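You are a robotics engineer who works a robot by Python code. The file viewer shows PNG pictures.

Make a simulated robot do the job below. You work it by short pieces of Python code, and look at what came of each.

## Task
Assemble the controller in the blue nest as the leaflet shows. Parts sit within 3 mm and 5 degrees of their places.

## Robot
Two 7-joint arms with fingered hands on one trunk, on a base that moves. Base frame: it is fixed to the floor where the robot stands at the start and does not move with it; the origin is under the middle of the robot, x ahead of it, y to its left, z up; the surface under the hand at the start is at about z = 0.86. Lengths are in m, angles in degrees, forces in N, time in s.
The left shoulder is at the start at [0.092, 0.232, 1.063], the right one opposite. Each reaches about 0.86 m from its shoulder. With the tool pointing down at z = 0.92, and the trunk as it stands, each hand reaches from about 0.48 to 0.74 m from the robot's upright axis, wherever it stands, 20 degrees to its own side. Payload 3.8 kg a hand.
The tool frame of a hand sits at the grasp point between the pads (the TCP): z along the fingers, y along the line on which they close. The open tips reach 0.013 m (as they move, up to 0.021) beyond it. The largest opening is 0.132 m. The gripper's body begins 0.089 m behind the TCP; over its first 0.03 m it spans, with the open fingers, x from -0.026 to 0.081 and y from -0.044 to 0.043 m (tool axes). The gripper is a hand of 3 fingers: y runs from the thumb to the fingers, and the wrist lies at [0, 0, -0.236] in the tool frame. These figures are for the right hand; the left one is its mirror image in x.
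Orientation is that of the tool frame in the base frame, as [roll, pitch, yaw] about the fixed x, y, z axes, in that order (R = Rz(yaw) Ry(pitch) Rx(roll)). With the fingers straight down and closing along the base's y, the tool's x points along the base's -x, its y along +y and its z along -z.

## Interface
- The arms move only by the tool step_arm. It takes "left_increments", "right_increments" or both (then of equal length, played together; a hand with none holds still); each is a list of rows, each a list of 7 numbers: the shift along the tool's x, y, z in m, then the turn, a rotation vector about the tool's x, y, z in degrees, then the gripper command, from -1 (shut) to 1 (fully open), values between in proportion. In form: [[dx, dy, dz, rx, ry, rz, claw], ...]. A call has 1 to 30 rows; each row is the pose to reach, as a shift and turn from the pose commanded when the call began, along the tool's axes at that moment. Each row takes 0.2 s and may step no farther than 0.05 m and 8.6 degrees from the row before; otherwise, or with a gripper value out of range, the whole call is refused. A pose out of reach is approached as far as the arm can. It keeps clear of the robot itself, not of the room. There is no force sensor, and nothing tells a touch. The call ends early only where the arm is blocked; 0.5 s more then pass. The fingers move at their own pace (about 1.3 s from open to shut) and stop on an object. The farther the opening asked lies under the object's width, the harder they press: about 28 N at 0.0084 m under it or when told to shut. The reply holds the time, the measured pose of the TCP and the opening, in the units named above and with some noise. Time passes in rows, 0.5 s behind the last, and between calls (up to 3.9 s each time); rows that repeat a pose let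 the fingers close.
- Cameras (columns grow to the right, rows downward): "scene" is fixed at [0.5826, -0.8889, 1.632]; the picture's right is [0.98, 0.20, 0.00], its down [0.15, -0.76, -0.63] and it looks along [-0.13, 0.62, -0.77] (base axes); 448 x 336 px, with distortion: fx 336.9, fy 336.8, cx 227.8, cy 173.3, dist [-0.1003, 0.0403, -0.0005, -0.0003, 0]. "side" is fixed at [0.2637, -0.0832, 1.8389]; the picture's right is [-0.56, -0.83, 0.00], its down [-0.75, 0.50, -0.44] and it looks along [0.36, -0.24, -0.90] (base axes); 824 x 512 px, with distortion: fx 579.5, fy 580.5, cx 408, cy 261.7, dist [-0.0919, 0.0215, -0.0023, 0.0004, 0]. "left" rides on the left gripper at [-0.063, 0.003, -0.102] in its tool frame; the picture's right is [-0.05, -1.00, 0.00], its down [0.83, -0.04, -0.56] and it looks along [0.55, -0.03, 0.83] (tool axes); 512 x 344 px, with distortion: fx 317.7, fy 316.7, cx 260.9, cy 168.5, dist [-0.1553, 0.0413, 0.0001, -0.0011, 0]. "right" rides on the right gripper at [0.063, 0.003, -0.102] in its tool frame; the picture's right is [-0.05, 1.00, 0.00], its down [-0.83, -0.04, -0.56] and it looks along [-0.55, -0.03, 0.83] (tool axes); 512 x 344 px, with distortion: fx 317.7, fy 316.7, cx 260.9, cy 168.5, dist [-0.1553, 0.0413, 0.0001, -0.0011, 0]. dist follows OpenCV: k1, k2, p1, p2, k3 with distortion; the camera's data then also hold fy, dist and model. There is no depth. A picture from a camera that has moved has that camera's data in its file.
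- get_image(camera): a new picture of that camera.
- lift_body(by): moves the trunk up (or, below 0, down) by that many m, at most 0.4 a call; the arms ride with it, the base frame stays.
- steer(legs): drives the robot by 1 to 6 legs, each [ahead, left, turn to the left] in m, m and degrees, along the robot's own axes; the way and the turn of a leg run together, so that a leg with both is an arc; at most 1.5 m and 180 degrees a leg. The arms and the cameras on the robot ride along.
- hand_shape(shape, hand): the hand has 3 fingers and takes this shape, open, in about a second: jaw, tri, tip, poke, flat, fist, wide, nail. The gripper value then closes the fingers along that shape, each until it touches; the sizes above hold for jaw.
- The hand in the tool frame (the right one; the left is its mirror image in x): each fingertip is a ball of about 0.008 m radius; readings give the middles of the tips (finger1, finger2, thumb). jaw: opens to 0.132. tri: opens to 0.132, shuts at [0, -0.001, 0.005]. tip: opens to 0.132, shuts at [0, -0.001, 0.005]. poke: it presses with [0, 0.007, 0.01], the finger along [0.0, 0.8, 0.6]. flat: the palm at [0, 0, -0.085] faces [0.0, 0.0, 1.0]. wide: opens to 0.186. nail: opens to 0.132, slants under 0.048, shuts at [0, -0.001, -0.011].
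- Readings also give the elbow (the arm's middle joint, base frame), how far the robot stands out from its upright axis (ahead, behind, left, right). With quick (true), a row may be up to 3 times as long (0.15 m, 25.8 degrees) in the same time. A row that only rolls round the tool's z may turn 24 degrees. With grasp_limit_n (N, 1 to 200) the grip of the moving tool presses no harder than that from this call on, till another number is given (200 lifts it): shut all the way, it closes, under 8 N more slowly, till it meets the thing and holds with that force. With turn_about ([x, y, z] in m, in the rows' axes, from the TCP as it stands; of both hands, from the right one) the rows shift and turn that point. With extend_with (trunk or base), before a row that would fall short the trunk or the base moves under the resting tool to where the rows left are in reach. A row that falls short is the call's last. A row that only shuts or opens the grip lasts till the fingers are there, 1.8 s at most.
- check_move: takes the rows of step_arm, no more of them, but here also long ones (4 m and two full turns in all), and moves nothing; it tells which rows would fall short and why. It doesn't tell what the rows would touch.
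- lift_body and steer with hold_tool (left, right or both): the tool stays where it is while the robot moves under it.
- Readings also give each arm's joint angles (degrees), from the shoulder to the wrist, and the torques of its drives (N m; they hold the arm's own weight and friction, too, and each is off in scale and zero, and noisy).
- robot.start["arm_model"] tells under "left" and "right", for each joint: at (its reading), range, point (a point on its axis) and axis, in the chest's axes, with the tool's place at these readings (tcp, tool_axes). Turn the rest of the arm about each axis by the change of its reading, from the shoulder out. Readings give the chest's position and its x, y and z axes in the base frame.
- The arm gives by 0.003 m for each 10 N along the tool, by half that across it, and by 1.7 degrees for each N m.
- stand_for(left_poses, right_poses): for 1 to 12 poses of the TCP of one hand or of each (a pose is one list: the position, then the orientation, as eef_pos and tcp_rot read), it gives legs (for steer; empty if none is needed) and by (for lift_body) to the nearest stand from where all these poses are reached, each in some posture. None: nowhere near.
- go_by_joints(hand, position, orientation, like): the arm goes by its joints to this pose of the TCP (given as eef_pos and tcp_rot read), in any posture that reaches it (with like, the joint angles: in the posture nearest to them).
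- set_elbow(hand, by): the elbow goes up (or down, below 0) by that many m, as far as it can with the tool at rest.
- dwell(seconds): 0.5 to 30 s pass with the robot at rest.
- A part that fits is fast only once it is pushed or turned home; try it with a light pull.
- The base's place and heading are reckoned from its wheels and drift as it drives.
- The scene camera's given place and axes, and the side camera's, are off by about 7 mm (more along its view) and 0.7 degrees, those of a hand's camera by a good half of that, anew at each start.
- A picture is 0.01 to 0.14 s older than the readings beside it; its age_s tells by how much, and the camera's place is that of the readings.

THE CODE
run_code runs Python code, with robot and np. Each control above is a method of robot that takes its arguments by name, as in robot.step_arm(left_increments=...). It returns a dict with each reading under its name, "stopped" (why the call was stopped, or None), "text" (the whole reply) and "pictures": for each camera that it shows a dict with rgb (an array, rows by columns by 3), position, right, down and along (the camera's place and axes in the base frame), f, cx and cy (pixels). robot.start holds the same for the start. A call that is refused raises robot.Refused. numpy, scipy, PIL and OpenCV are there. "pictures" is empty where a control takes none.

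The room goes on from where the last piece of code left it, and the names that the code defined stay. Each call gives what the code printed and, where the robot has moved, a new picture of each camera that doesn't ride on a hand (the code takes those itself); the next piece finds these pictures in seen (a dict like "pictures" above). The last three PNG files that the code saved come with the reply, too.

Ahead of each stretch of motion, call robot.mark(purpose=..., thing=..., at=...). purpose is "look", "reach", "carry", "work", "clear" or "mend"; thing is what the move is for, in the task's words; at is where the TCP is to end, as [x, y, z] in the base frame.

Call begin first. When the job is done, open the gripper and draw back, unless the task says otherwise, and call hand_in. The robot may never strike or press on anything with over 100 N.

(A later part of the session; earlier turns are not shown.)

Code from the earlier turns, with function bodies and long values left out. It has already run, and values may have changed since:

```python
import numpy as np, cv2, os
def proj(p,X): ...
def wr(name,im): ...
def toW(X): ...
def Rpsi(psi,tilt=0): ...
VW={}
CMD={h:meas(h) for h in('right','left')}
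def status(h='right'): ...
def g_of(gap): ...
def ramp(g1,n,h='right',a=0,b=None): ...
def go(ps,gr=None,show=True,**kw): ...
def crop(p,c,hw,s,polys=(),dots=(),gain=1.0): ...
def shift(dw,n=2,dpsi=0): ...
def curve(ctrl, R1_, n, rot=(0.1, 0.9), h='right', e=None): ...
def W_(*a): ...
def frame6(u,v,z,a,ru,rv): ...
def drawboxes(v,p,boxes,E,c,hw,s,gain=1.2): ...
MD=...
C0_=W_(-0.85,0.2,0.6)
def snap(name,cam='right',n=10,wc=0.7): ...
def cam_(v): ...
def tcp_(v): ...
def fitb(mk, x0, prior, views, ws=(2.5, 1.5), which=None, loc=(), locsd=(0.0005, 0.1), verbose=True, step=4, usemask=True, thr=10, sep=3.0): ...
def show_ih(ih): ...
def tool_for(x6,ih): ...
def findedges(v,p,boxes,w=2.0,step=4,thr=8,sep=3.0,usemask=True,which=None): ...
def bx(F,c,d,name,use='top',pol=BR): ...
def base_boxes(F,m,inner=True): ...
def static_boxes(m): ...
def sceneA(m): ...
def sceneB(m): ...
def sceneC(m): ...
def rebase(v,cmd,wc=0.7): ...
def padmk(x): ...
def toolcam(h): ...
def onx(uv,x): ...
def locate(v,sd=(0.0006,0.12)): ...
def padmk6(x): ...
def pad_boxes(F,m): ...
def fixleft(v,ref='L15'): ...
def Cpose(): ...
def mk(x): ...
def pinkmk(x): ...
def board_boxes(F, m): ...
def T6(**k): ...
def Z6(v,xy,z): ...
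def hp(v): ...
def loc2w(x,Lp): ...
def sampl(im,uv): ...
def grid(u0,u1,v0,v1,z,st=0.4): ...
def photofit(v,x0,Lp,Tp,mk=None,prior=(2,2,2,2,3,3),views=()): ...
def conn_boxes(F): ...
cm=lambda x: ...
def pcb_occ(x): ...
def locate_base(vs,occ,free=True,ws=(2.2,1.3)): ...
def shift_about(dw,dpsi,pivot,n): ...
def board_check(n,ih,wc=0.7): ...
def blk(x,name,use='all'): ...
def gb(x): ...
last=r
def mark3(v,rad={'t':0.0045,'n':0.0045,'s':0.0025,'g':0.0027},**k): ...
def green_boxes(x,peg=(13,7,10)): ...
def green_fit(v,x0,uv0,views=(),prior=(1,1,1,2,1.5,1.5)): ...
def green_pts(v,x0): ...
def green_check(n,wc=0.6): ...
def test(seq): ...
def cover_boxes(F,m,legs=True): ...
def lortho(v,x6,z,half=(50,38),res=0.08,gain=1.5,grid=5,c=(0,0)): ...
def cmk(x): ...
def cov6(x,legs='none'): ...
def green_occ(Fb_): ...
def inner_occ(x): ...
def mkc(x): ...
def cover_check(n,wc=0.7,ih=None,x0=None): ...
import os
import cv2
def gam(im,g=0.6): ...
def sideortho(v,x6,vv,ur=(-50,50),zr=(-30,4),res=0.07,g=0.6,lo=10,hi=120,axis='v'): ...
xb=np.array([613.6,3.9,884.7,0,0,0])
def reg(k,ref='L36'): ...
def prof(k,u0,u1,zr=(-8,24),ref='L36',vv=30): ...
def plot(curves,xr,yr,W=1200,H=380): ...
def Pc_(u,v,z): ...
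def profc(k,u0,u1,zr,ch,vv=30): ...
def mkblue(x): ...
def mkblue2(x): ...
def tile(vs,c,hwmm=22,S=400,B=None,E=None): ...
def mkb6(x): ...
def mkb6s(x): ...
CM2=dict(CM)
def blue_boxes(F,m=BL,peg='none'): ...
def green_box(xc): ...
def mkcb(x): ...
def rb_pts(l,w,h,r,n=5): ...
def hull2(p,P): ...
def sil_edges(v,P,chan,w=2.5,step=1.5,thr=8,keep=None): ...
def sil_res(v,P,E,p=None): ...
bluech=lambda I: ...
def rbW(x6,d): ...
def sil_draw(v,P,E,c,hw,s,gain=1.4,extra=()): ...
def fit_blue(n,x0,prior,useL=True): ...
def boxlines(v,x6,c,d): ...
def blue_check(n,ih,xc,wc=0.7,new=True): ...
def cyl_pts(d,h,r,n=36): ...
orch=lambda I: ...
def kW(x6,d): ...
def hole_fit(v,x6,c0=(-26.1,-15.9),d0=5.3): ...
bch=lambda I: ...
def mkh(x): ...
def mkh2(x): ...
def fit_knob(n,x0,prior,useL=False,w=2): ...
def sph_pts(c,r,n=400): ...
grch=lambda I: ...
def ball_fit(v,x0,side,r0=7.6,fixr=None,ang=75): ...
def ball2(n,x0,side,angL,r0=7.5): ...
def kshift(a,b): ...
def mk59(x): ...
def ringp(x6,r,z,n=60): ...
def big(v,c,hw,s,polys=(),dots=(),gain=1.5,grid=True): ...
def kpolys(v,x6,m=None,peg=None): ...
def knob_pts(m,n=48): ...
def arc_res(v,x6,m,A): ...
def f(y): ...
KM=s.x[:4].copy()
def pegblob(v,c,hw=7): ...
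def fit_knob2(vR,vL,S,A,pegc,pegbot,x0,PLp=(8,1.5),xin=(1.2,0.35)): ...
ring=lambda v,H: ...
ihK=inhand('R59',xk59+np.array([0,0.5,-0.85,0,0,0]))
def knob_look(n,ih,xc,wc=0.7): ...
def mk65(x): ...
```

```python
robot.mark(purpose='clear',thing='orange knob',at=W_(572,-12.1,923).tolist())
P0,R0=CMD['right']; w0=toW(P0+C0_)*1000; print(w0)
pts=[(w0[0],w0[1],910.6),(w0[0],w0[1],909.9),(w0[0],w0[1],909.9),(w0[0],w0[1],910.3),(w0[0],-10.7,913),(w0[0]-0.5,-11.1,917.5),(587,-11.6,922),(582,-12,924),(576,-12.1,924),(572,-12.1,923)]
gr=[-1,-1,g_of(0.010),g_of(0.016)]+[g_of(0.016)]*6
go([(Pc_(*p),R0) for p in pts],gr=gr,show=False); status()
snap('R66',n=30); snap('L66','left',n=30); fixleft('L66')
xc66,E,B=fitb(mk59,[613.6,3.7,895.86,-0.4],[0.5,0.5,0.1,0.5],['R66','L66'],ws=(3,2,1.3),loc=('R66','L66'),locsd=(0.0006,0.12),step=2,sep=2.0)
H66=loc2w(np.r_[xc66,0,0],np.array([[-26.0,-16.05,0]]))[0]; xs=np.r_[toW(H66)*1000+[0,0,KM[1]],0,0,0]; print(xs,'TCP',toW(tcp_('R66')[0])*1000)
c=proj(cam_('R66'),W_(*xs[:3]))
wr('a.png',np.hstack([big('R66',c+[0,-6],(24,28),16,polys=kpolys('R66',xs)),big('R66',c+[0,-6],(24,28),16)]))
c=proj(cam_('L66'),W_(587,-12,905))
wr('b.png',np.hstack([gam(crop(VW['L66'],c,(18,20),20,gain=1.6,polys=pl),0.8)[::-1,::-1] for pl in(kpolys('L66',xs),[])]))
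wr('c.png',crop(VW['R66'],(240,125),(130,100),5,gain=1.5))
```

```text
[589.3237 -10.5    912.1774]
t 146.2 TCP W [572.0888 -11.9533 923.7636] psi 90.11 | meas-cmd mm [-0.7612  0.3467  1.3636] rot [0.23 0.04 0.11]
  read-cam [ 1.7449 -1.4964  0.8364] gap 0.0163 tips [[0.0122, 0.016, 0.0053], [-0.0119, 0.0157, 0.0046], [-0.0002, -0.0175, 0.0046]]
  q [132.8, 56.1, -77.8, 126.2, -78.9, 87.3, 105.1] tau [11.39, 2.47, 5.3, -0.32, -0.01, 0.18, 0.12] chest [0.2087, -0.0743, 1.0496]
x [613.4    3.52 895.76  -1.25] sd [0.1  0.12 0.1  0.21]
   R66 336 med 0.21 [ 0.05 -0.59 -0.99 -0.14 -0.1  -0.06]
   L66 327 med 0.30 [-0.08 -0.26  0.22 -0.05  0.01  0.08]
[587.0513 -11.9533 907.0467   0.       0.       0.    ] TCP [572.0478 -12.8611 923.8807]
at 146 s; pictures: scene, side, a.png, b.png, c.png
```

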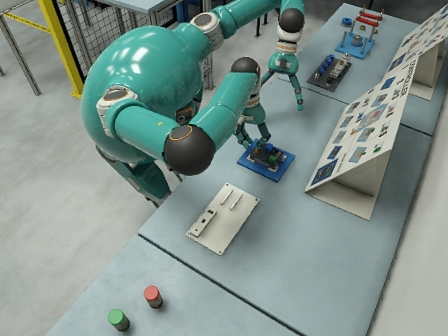

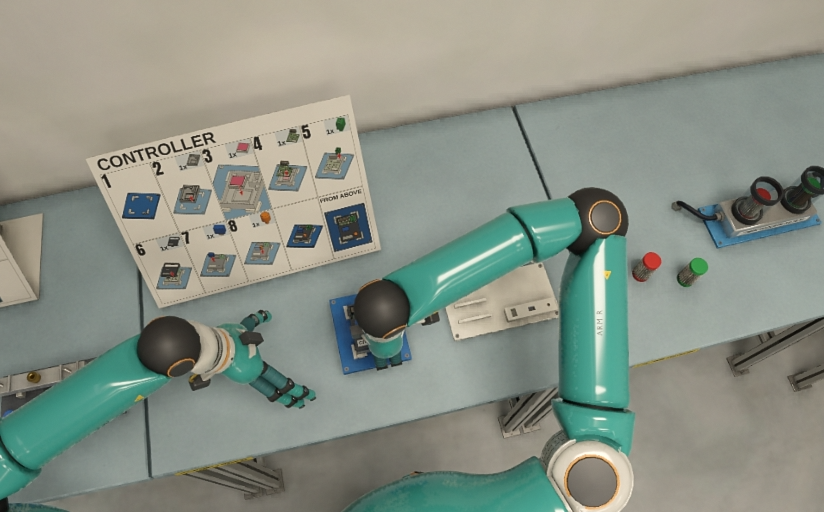

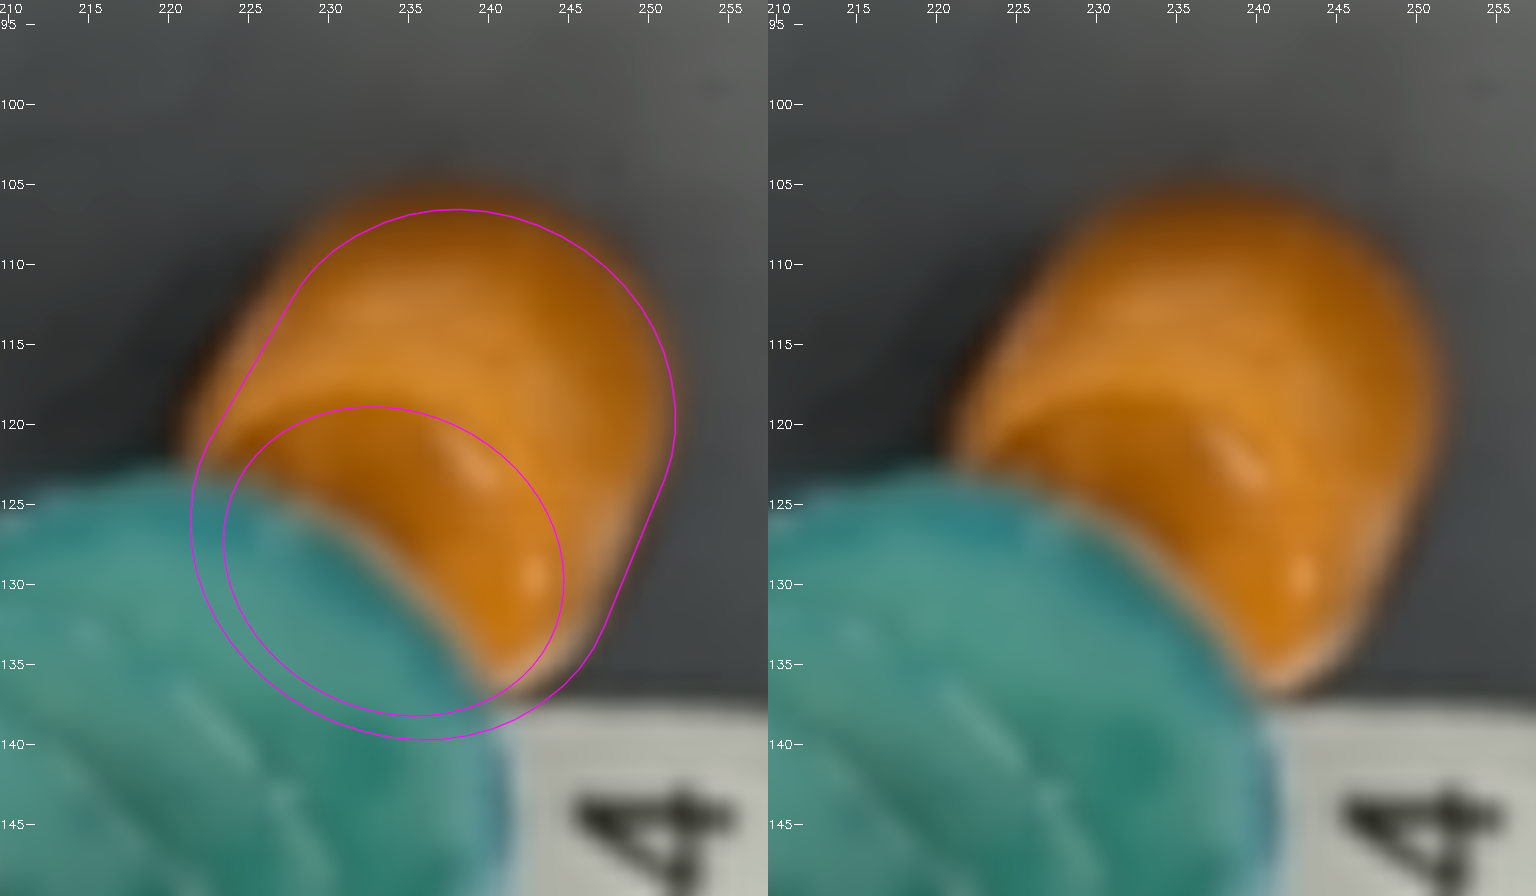

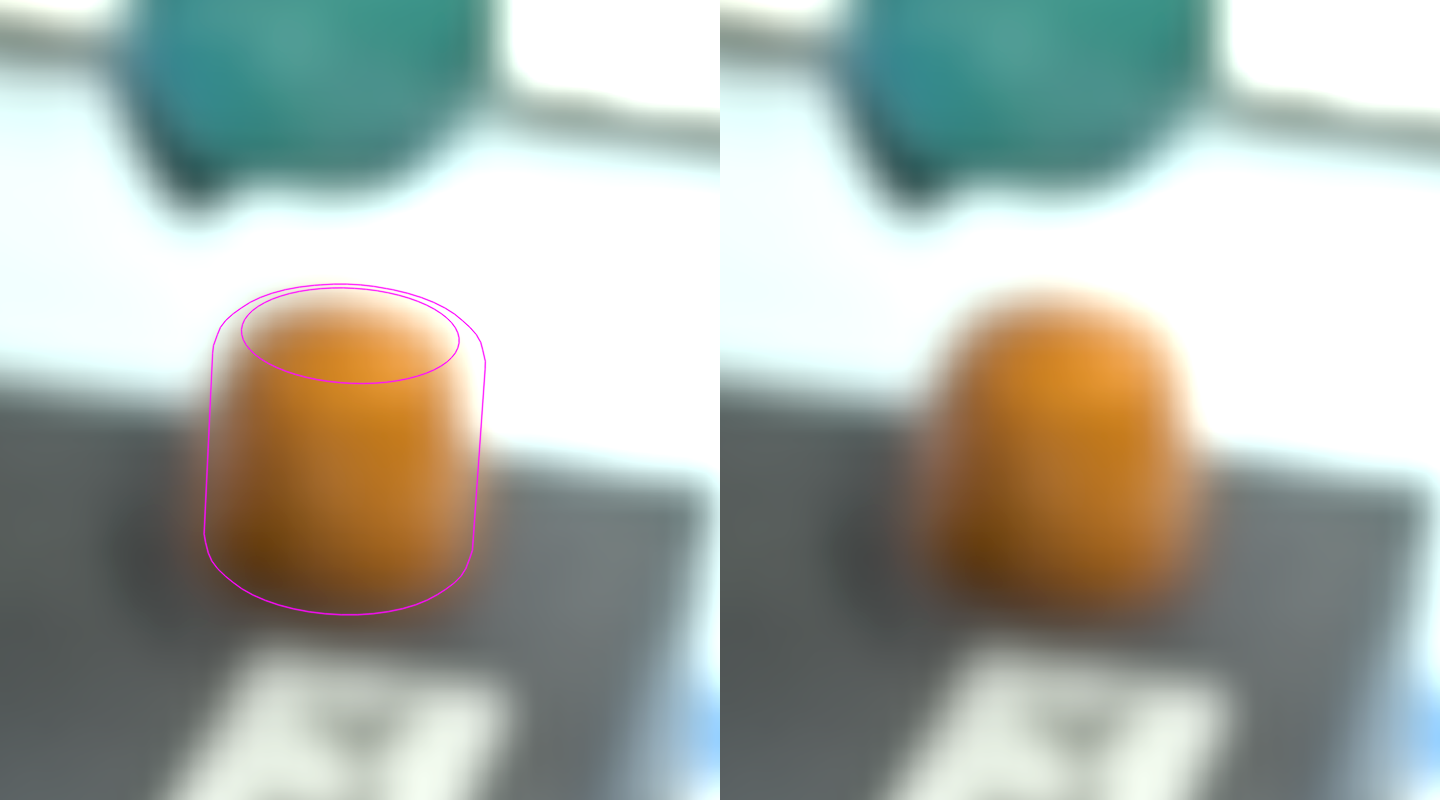

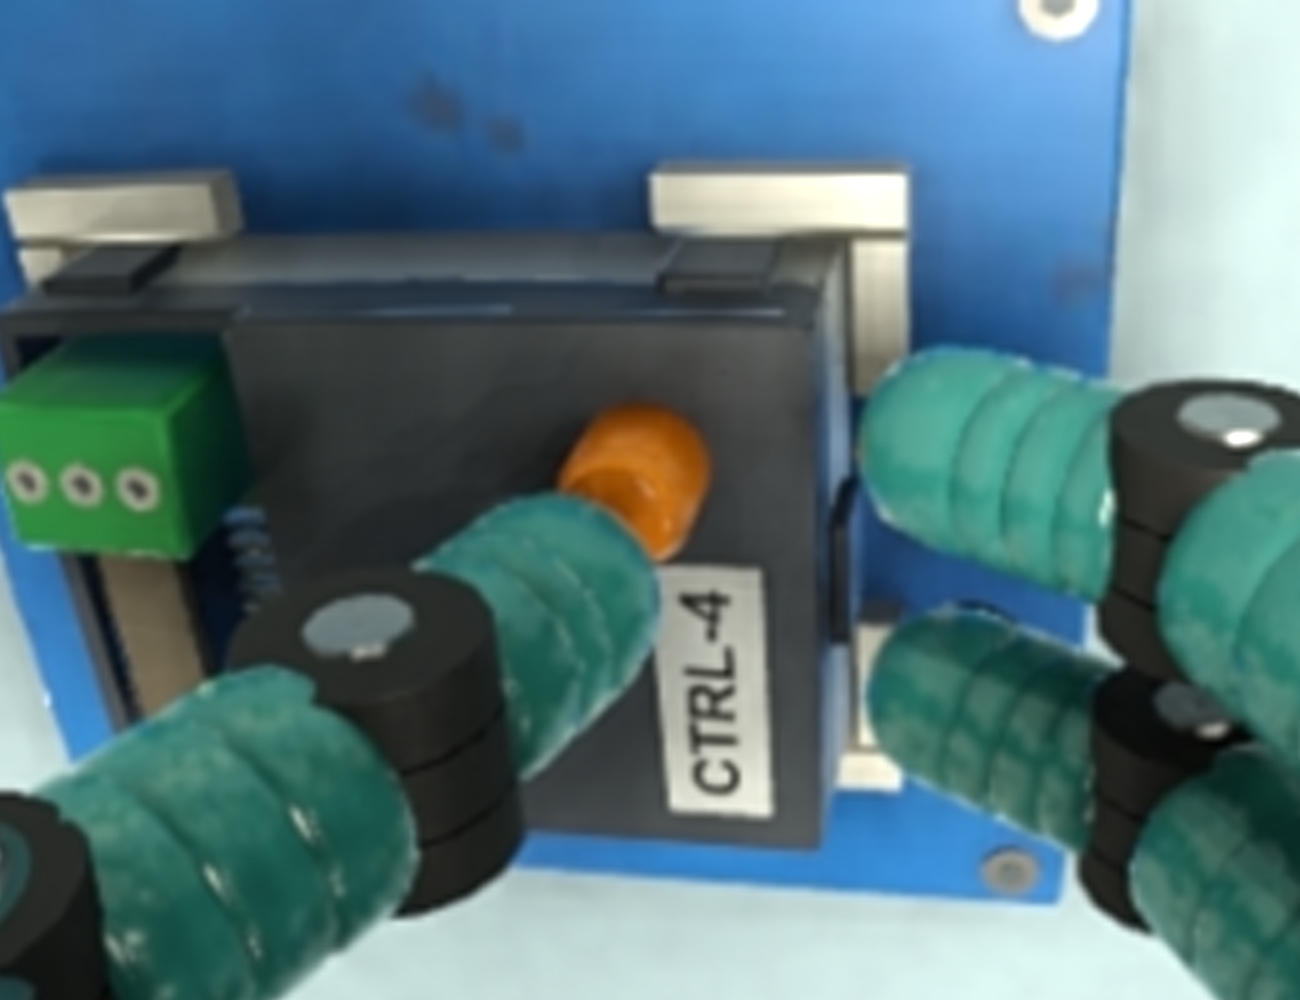

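```python
robot.mark(purpose='work',thing='orange knob',at=W_(568,-11.5,912.4).tolist())
P0,R0=CMD['right']
pts=[(570,-11.8,921.5),(568.3,-11.5,918.5),(568,-11.5,915.3),(568,-11.5,912.2)]
go([(Pc_(*p),R0) for p in pts],gr=g_of(0.016),grasp_limit_n=200,show=False); status()
snap('R67',n=20,wc=0); snap('L67','left',n=20); fixleft('L67')
xc67,E,B=fitb(mk59,[613.6,3.7,895.86,-0.4],[0.5,0.5,0.1,0.5],['R67','L67'],ws=(3,2,1.3),loc=('R67','L67'),locsd=(0.0006,0.12),step=2,sep=2.0); print('TCP',toW(tcp_('R67')[0])*1000)
c=proj(cam_('L66'),W_(587,-12,905))
wr('a.png',np.hstack([gam(crop(VW[k],c,(18,20),20,gain=1.6,polys=kpolys(k,xs)),0.8)[::-1,::-1] for k in('L66','L67')])); os.remove('b.png'); os.remove('c.png')
```

```text
t 147.3 TCP W [568.6913  -9.8466 918.0782] psi 89.88 | meas-cmd mm [-0.1587  1.8534  6.4782] rot [ 0.31 -0.59 -0.12]
  read-cam [ 0.2472 -1.7332 -0.9782] gap 0.0177 tips [[0.0122, 0.016, 0.0053], [-0.0119, 0.0157, 0.0046], [0.0004, -0.0172, 0.003]]
  q [132.4, 55.6, -78.1, 127.4, -80.2, 87.0, 106.8] tau [7.85, -0.03, 2.24, 1.14, 0.56, -0.38, 0.17] chest [0.2081, -0.0742, 1.0497]
x [613.36   3.44 895.73  -0.81] sd [0.08 0.1  0.1  0.16]
   R67 343 med 0.17 [ 1.04 -1.33 -0.87  0.03 -0.2  -0.05]
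   L67 314 med 0.29 [-0.54  0.05 -0.13 -0.01  0.01  0.05]
TCP [568.0059 -11.4605 917.9035]
at 147 s; pictures: scene, side, a.png
```

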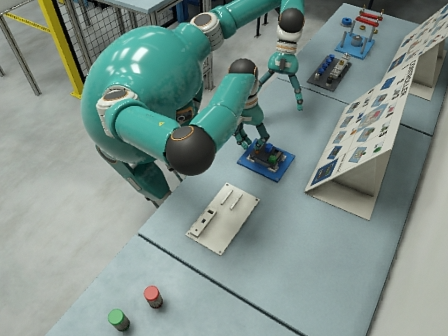

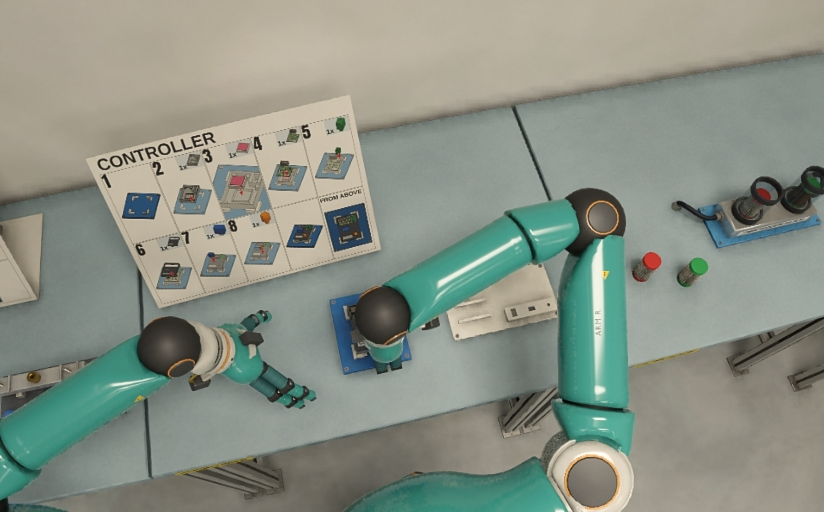

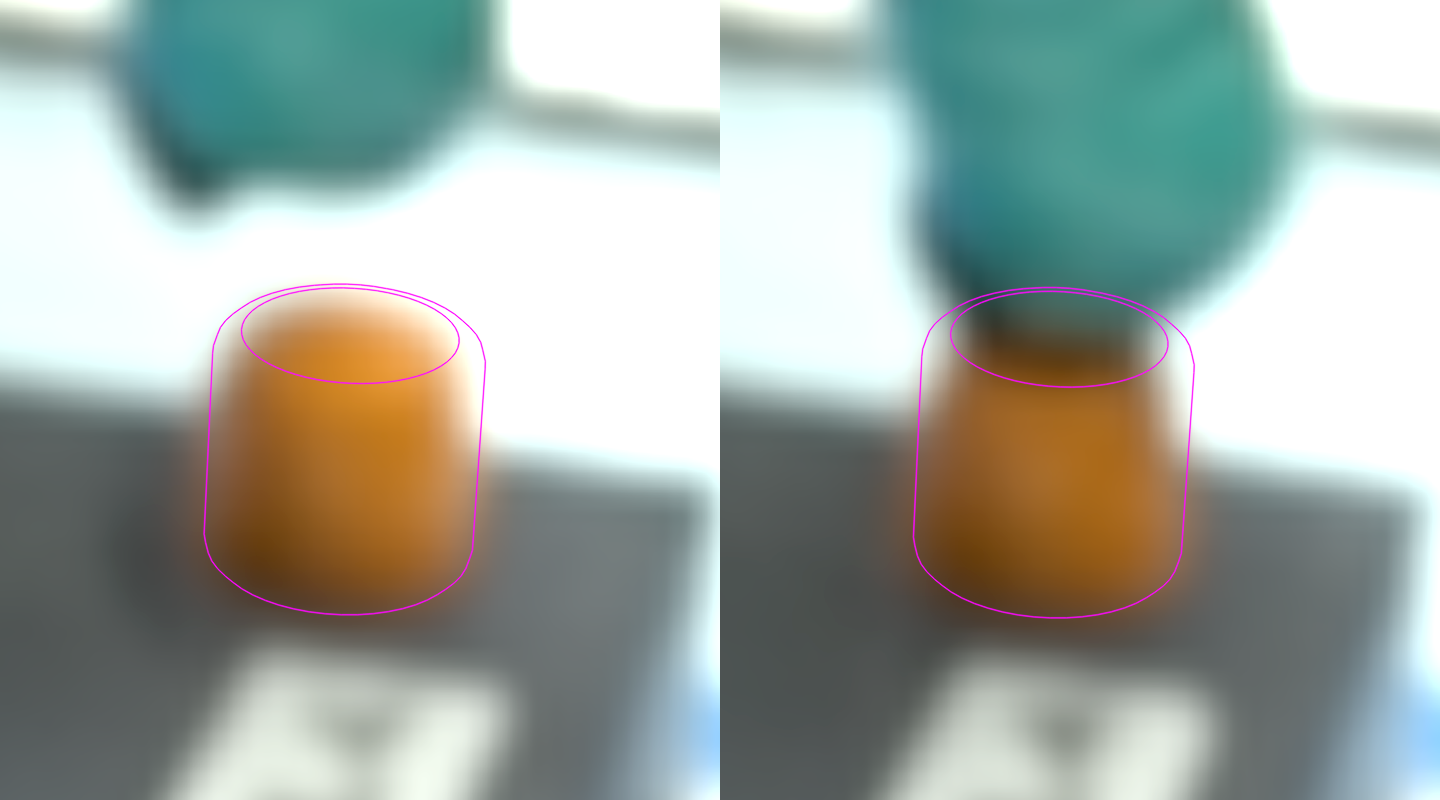

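```python
robot.mark(purpose='clear',thing='orange knob',at=W_(595,-85,1010).tolist())
ps=curve([Pc_(568,-11.5,945),Pc_(575,-25,985),Pc_(595,-85,1010)],Rpsi(90),14,rot=(0.3,0.95))
gr=ramp(1.0,14,a=5,b=13)
go(ps,gr=gr,show=False); status()
snap('R68',n=30); snap('L68','left',n=30); fixleft('L68'); snap('S68','side',n=20)
def mk68(x): return static_boxes(MD)+cover_boxes(frame6(*x[:6]),CM2)+[bx(frame6(*x[:6]),(26.6,-17.1,-1),(20,15,21),'green','none',None),bx(frame6(*x[:6]),(-1.2,9.8,9.6),(13.7,21.6,19.2),'blue','none',None)]
x68,E,B=fitb(mk68,[613.5,3.6,895.9,-0.6,0,0],[1,1,1,1,1,1],['R68','L68'],ws=(3,2,1.3),loc=('R68','L68'),locsd=(0.0006,0.12),step=2,sep=2.0)
print('nest centre',MD['nu'],MD['nv'],MD['na'])
Hk=loc2w(x68,np.array([[-26.0,-16.05,KM[1]]]))[0]; xs=np.r_[toW(Hk)*1000,0,0,0]
c=proj(cam_('R68'),W_(613.5,3.6,890))
wr('a.png',np.vstack([crop(VW['R68'],c,(95,62),7,gain=1.3),drawboxes('R68',cam_('R68'),B,[],c,(95,62),7,1.3)]))
wr('b.png',np.vstack([crop(VW['L68'],(256,165),(85,50),7,gain=1.2)[::-1,::-1],drawboxes('L68',cam_('L68'),B,[],(256,165),(85,50),7,1.2)[::-1,::-1]]))
wr('c.png',crop(VW['S68'],(355,290),(75,100),6,gain=1.2))
```

```text
t 150.6 TCP W [ 594.32    -84.2559 1011.365 ] psi 89.99 | meas-cmd mm [-1.53    0.9441  1.965 ] rot [ 0.15 -0.04 -0.01]
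  read-cam [ 1.9959 -1.4351 -1.665 ] gap 0.1304 tips [[0.0117, 0.0724, 0.0044], [-0.0116, 0.0735, 0.0041], [-0.0004, -0.0754, 0.0045]]
  q [135.4, 69.5, -71.2, 115.6, -61.6, 98.7, 85.5] tau [11.42, 1.28, 4.81, -0.94, 0.07, 0.24, 0.12] chest [0.2085, -0.0741, 1.0494]
x [613.64   4.13 895.66  -0.13   0.43   1.92] sd [0.1  0.12 0.14 0.18 0.23 0.22]
   R68 487 med 0.17 [ 0.08 -0.28 -0.08 -0.01 -0.    0.  ]
   L68 403 med 0.36 [ 0.14  0.13 -0.51  0.    0.01  0.05]
nest centre 613.7907527315766 3.5624784877684377 -0.18428258012710974
at 151 s; pictures: scene, side, a.png, b.png, c.png
```

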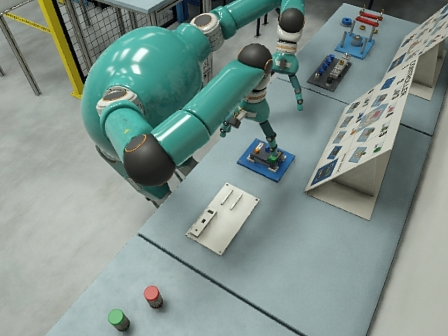

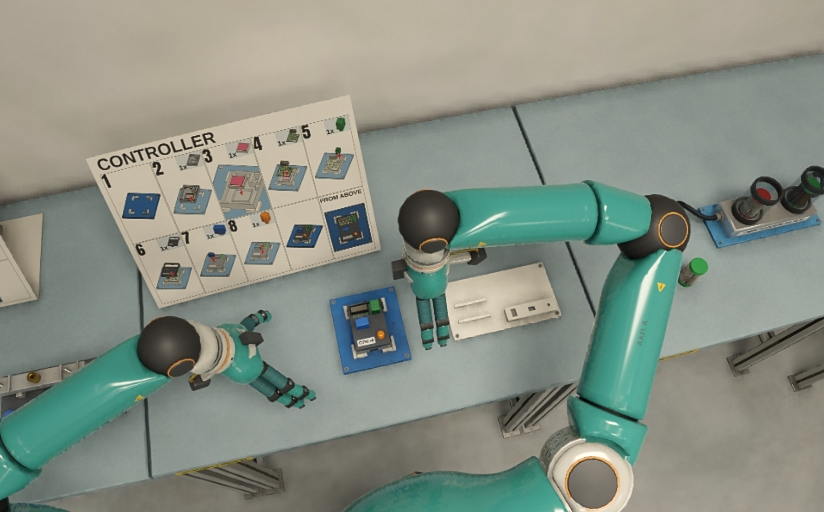

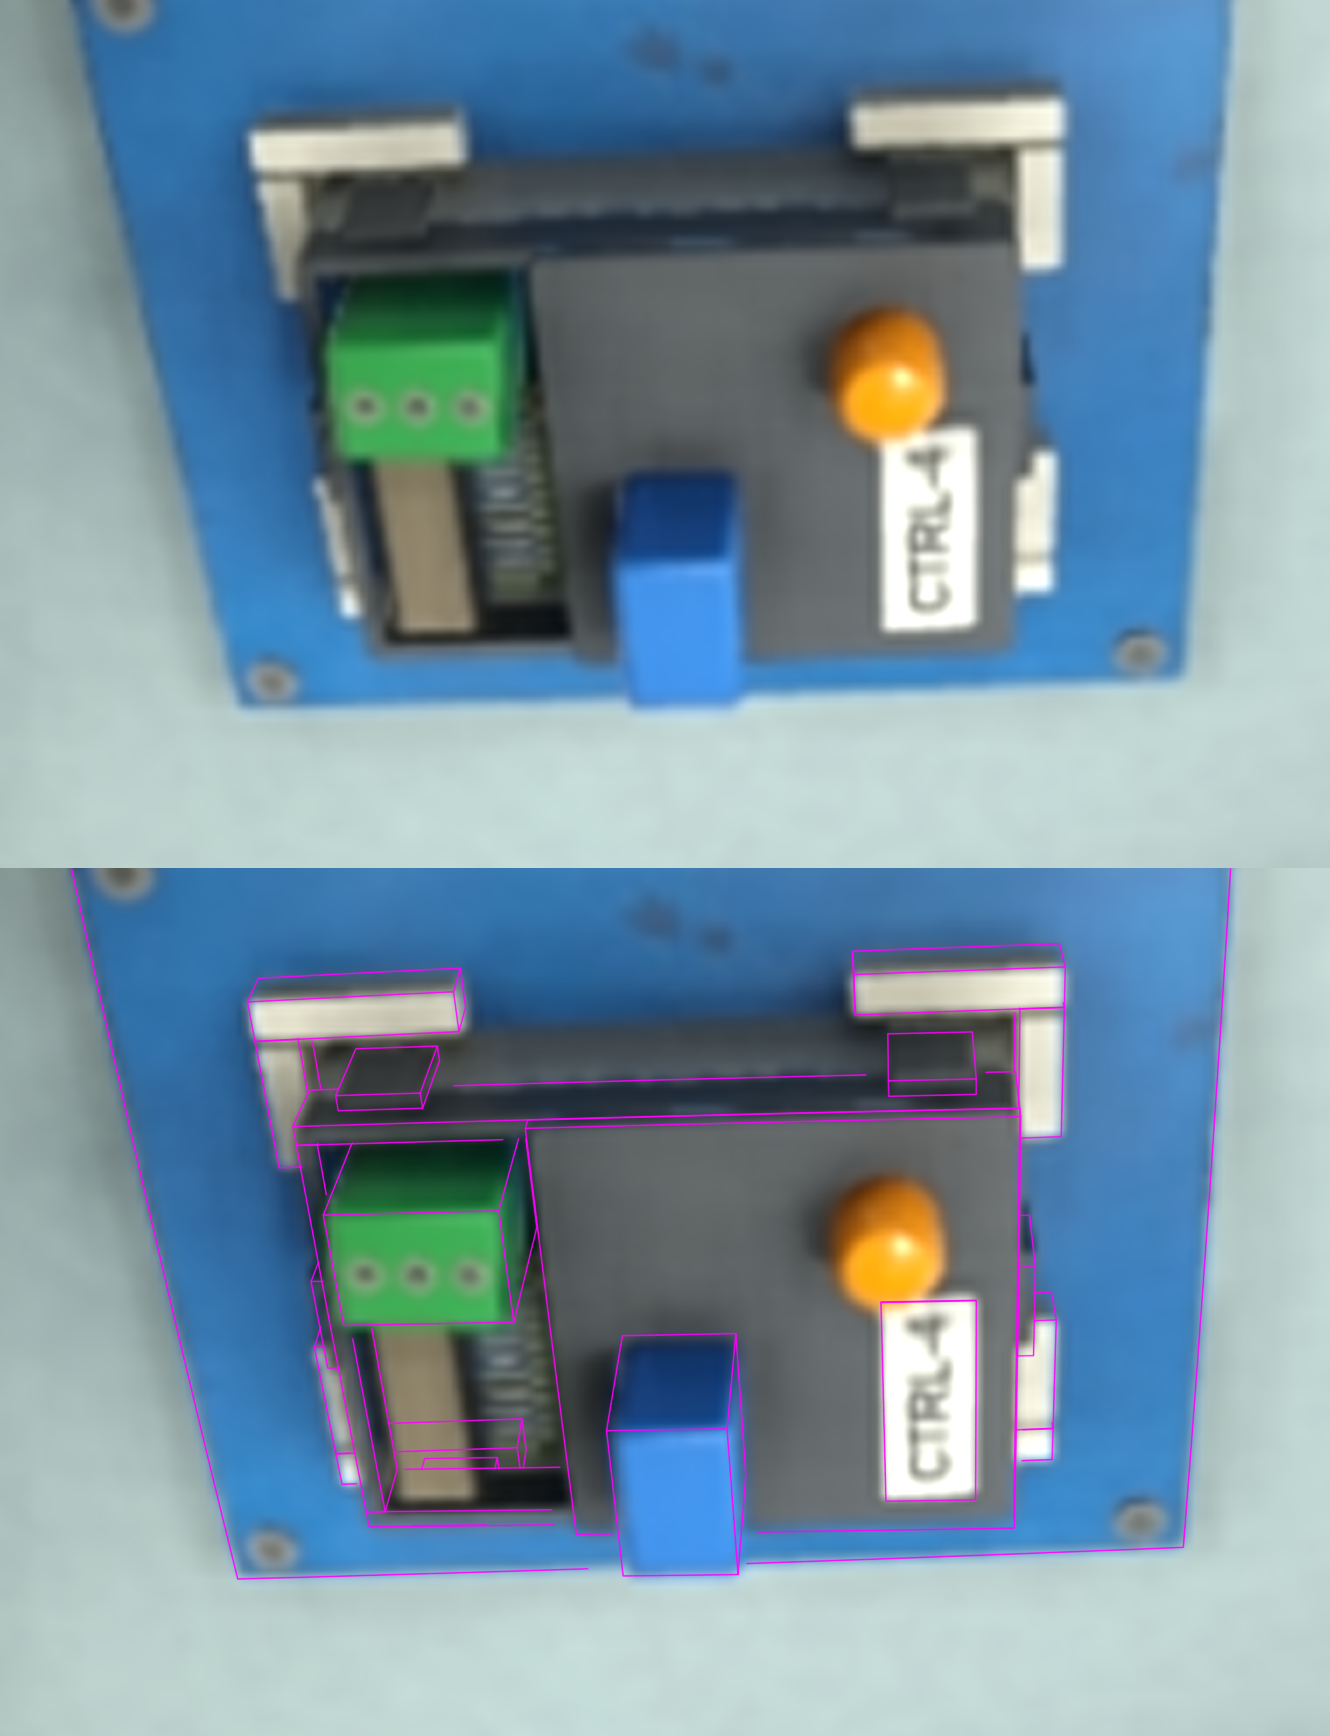

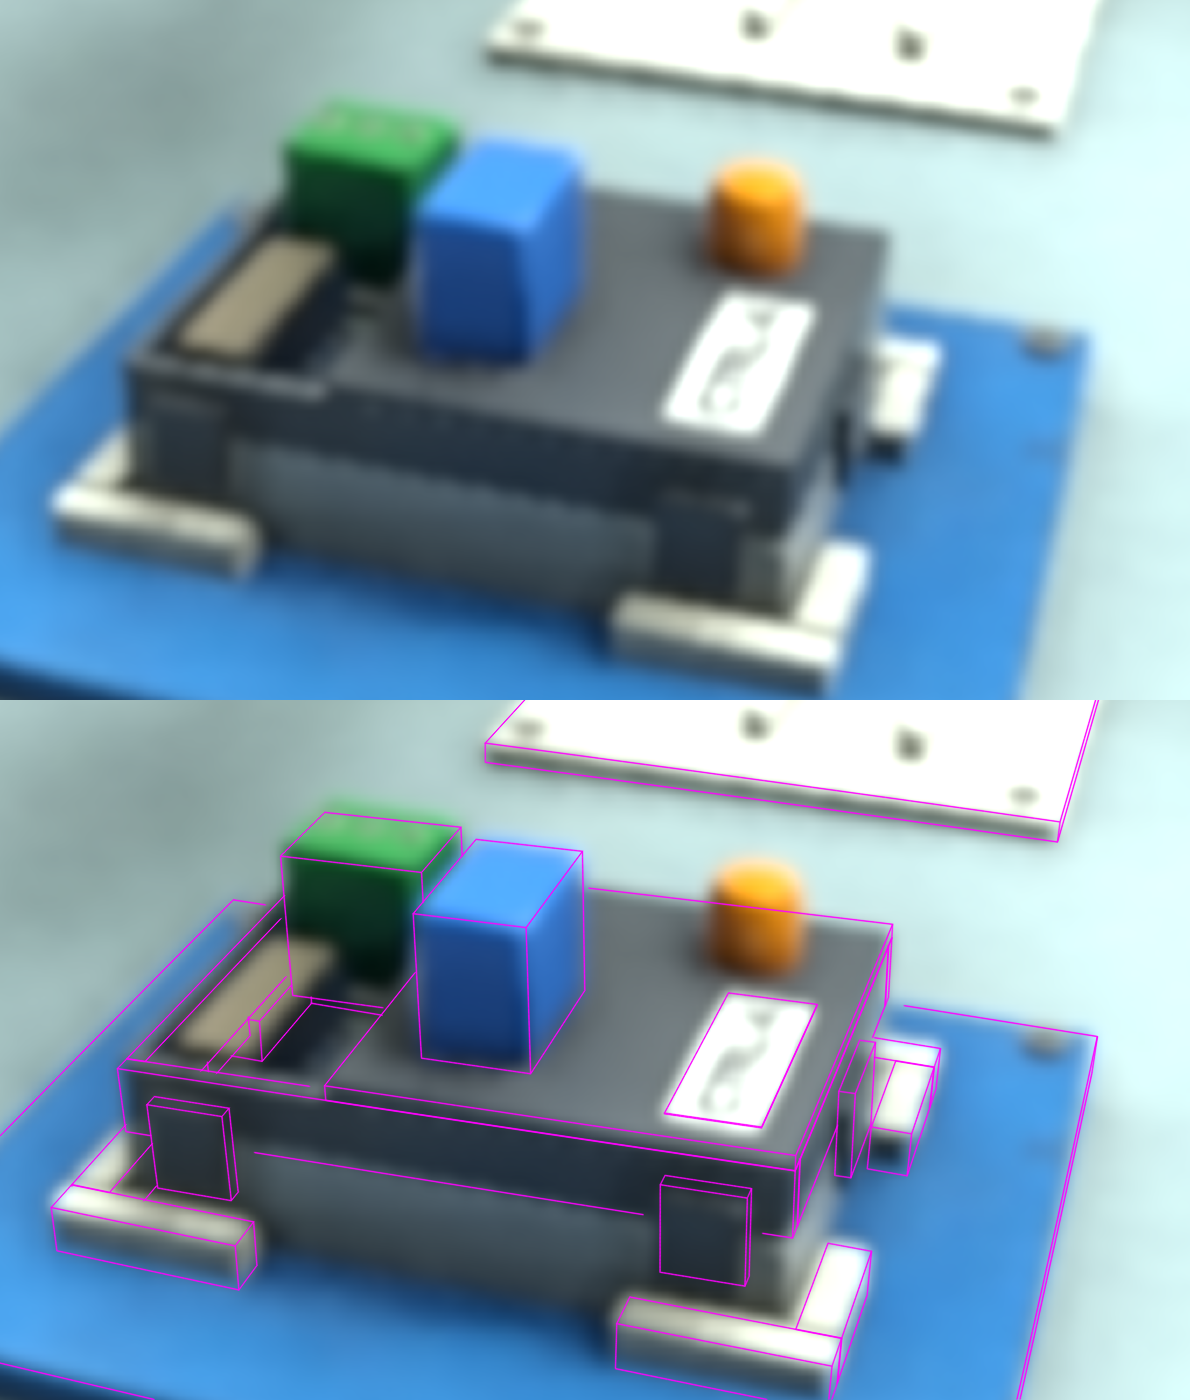

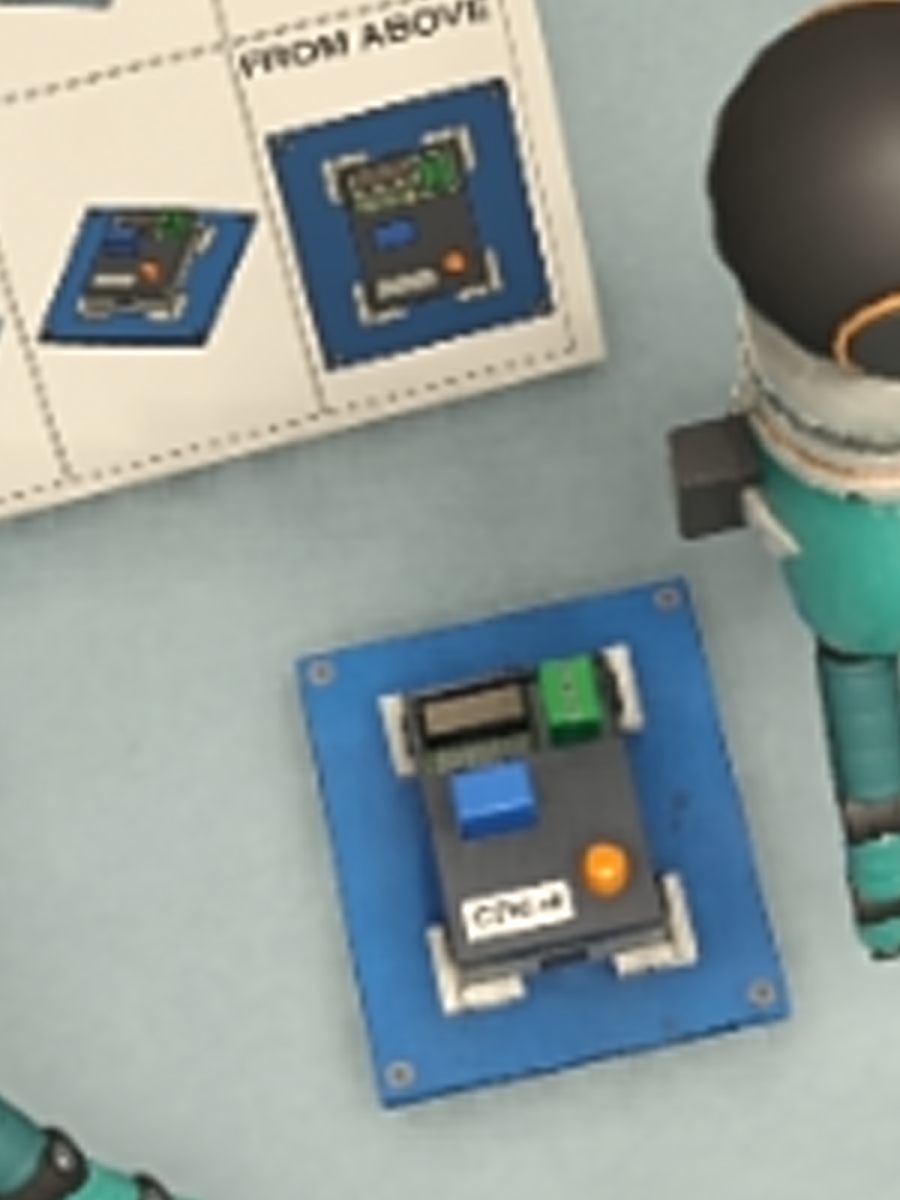

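```python
for k in('L46','L54','L66','L68'):
    out=[]
    for a_,b_ in[(-23,-12),(-6,6),(10,21)]:
        z,y=profc(k,a_,b_,(-22,15),(1,0,0)); d=np.gradient(cv2.GaussianBlur(y[:,None],(0,0),4)[:,0]); m=(z>-3)&(z<4); out.append(round(float(z[m][np.argmin(d[m])]),2))
    print(k,'seam height near/mid/far',out)
wr('a.png',np.vstack([sideortho(k,xb,30,zr=(-20,14),res=0.085,hi=150) for k in('L46','L68')])); os.remove('b.png'); os.remove('c.png')
print(last['left_finger_gap'],last['right_finger_gap'])
```

```text
L46 seam height near/mid/far [0.4, 0.5, 0.6]
L54 seam height near/mid/far [0.5, 0.7, 0.9]
L66 seam height near/mid/far [0.5, 0.6, 0.8]
L68 seam height near/mid/far [0.4, 0.6, 0.8]
0.1318 0.1304
at 151 s; pictures: a.png
```

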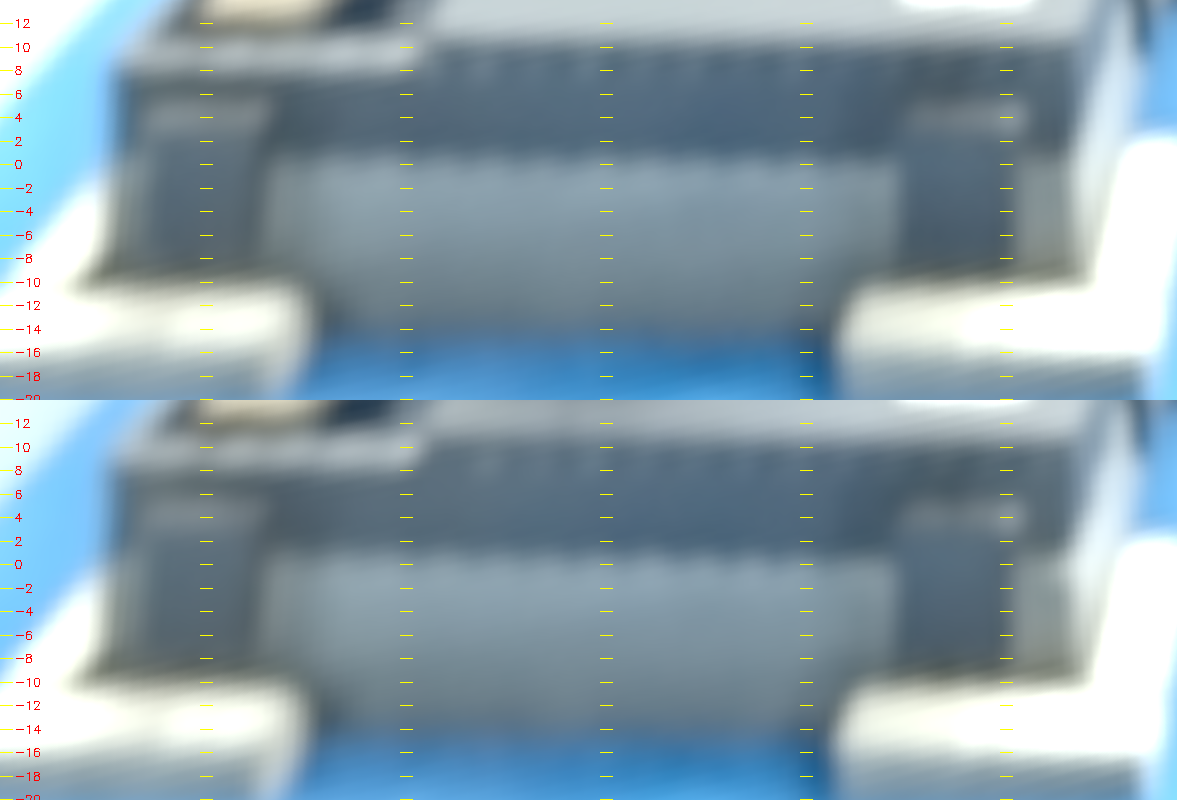

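Request:
hand_in()

```text
Handed in.
```

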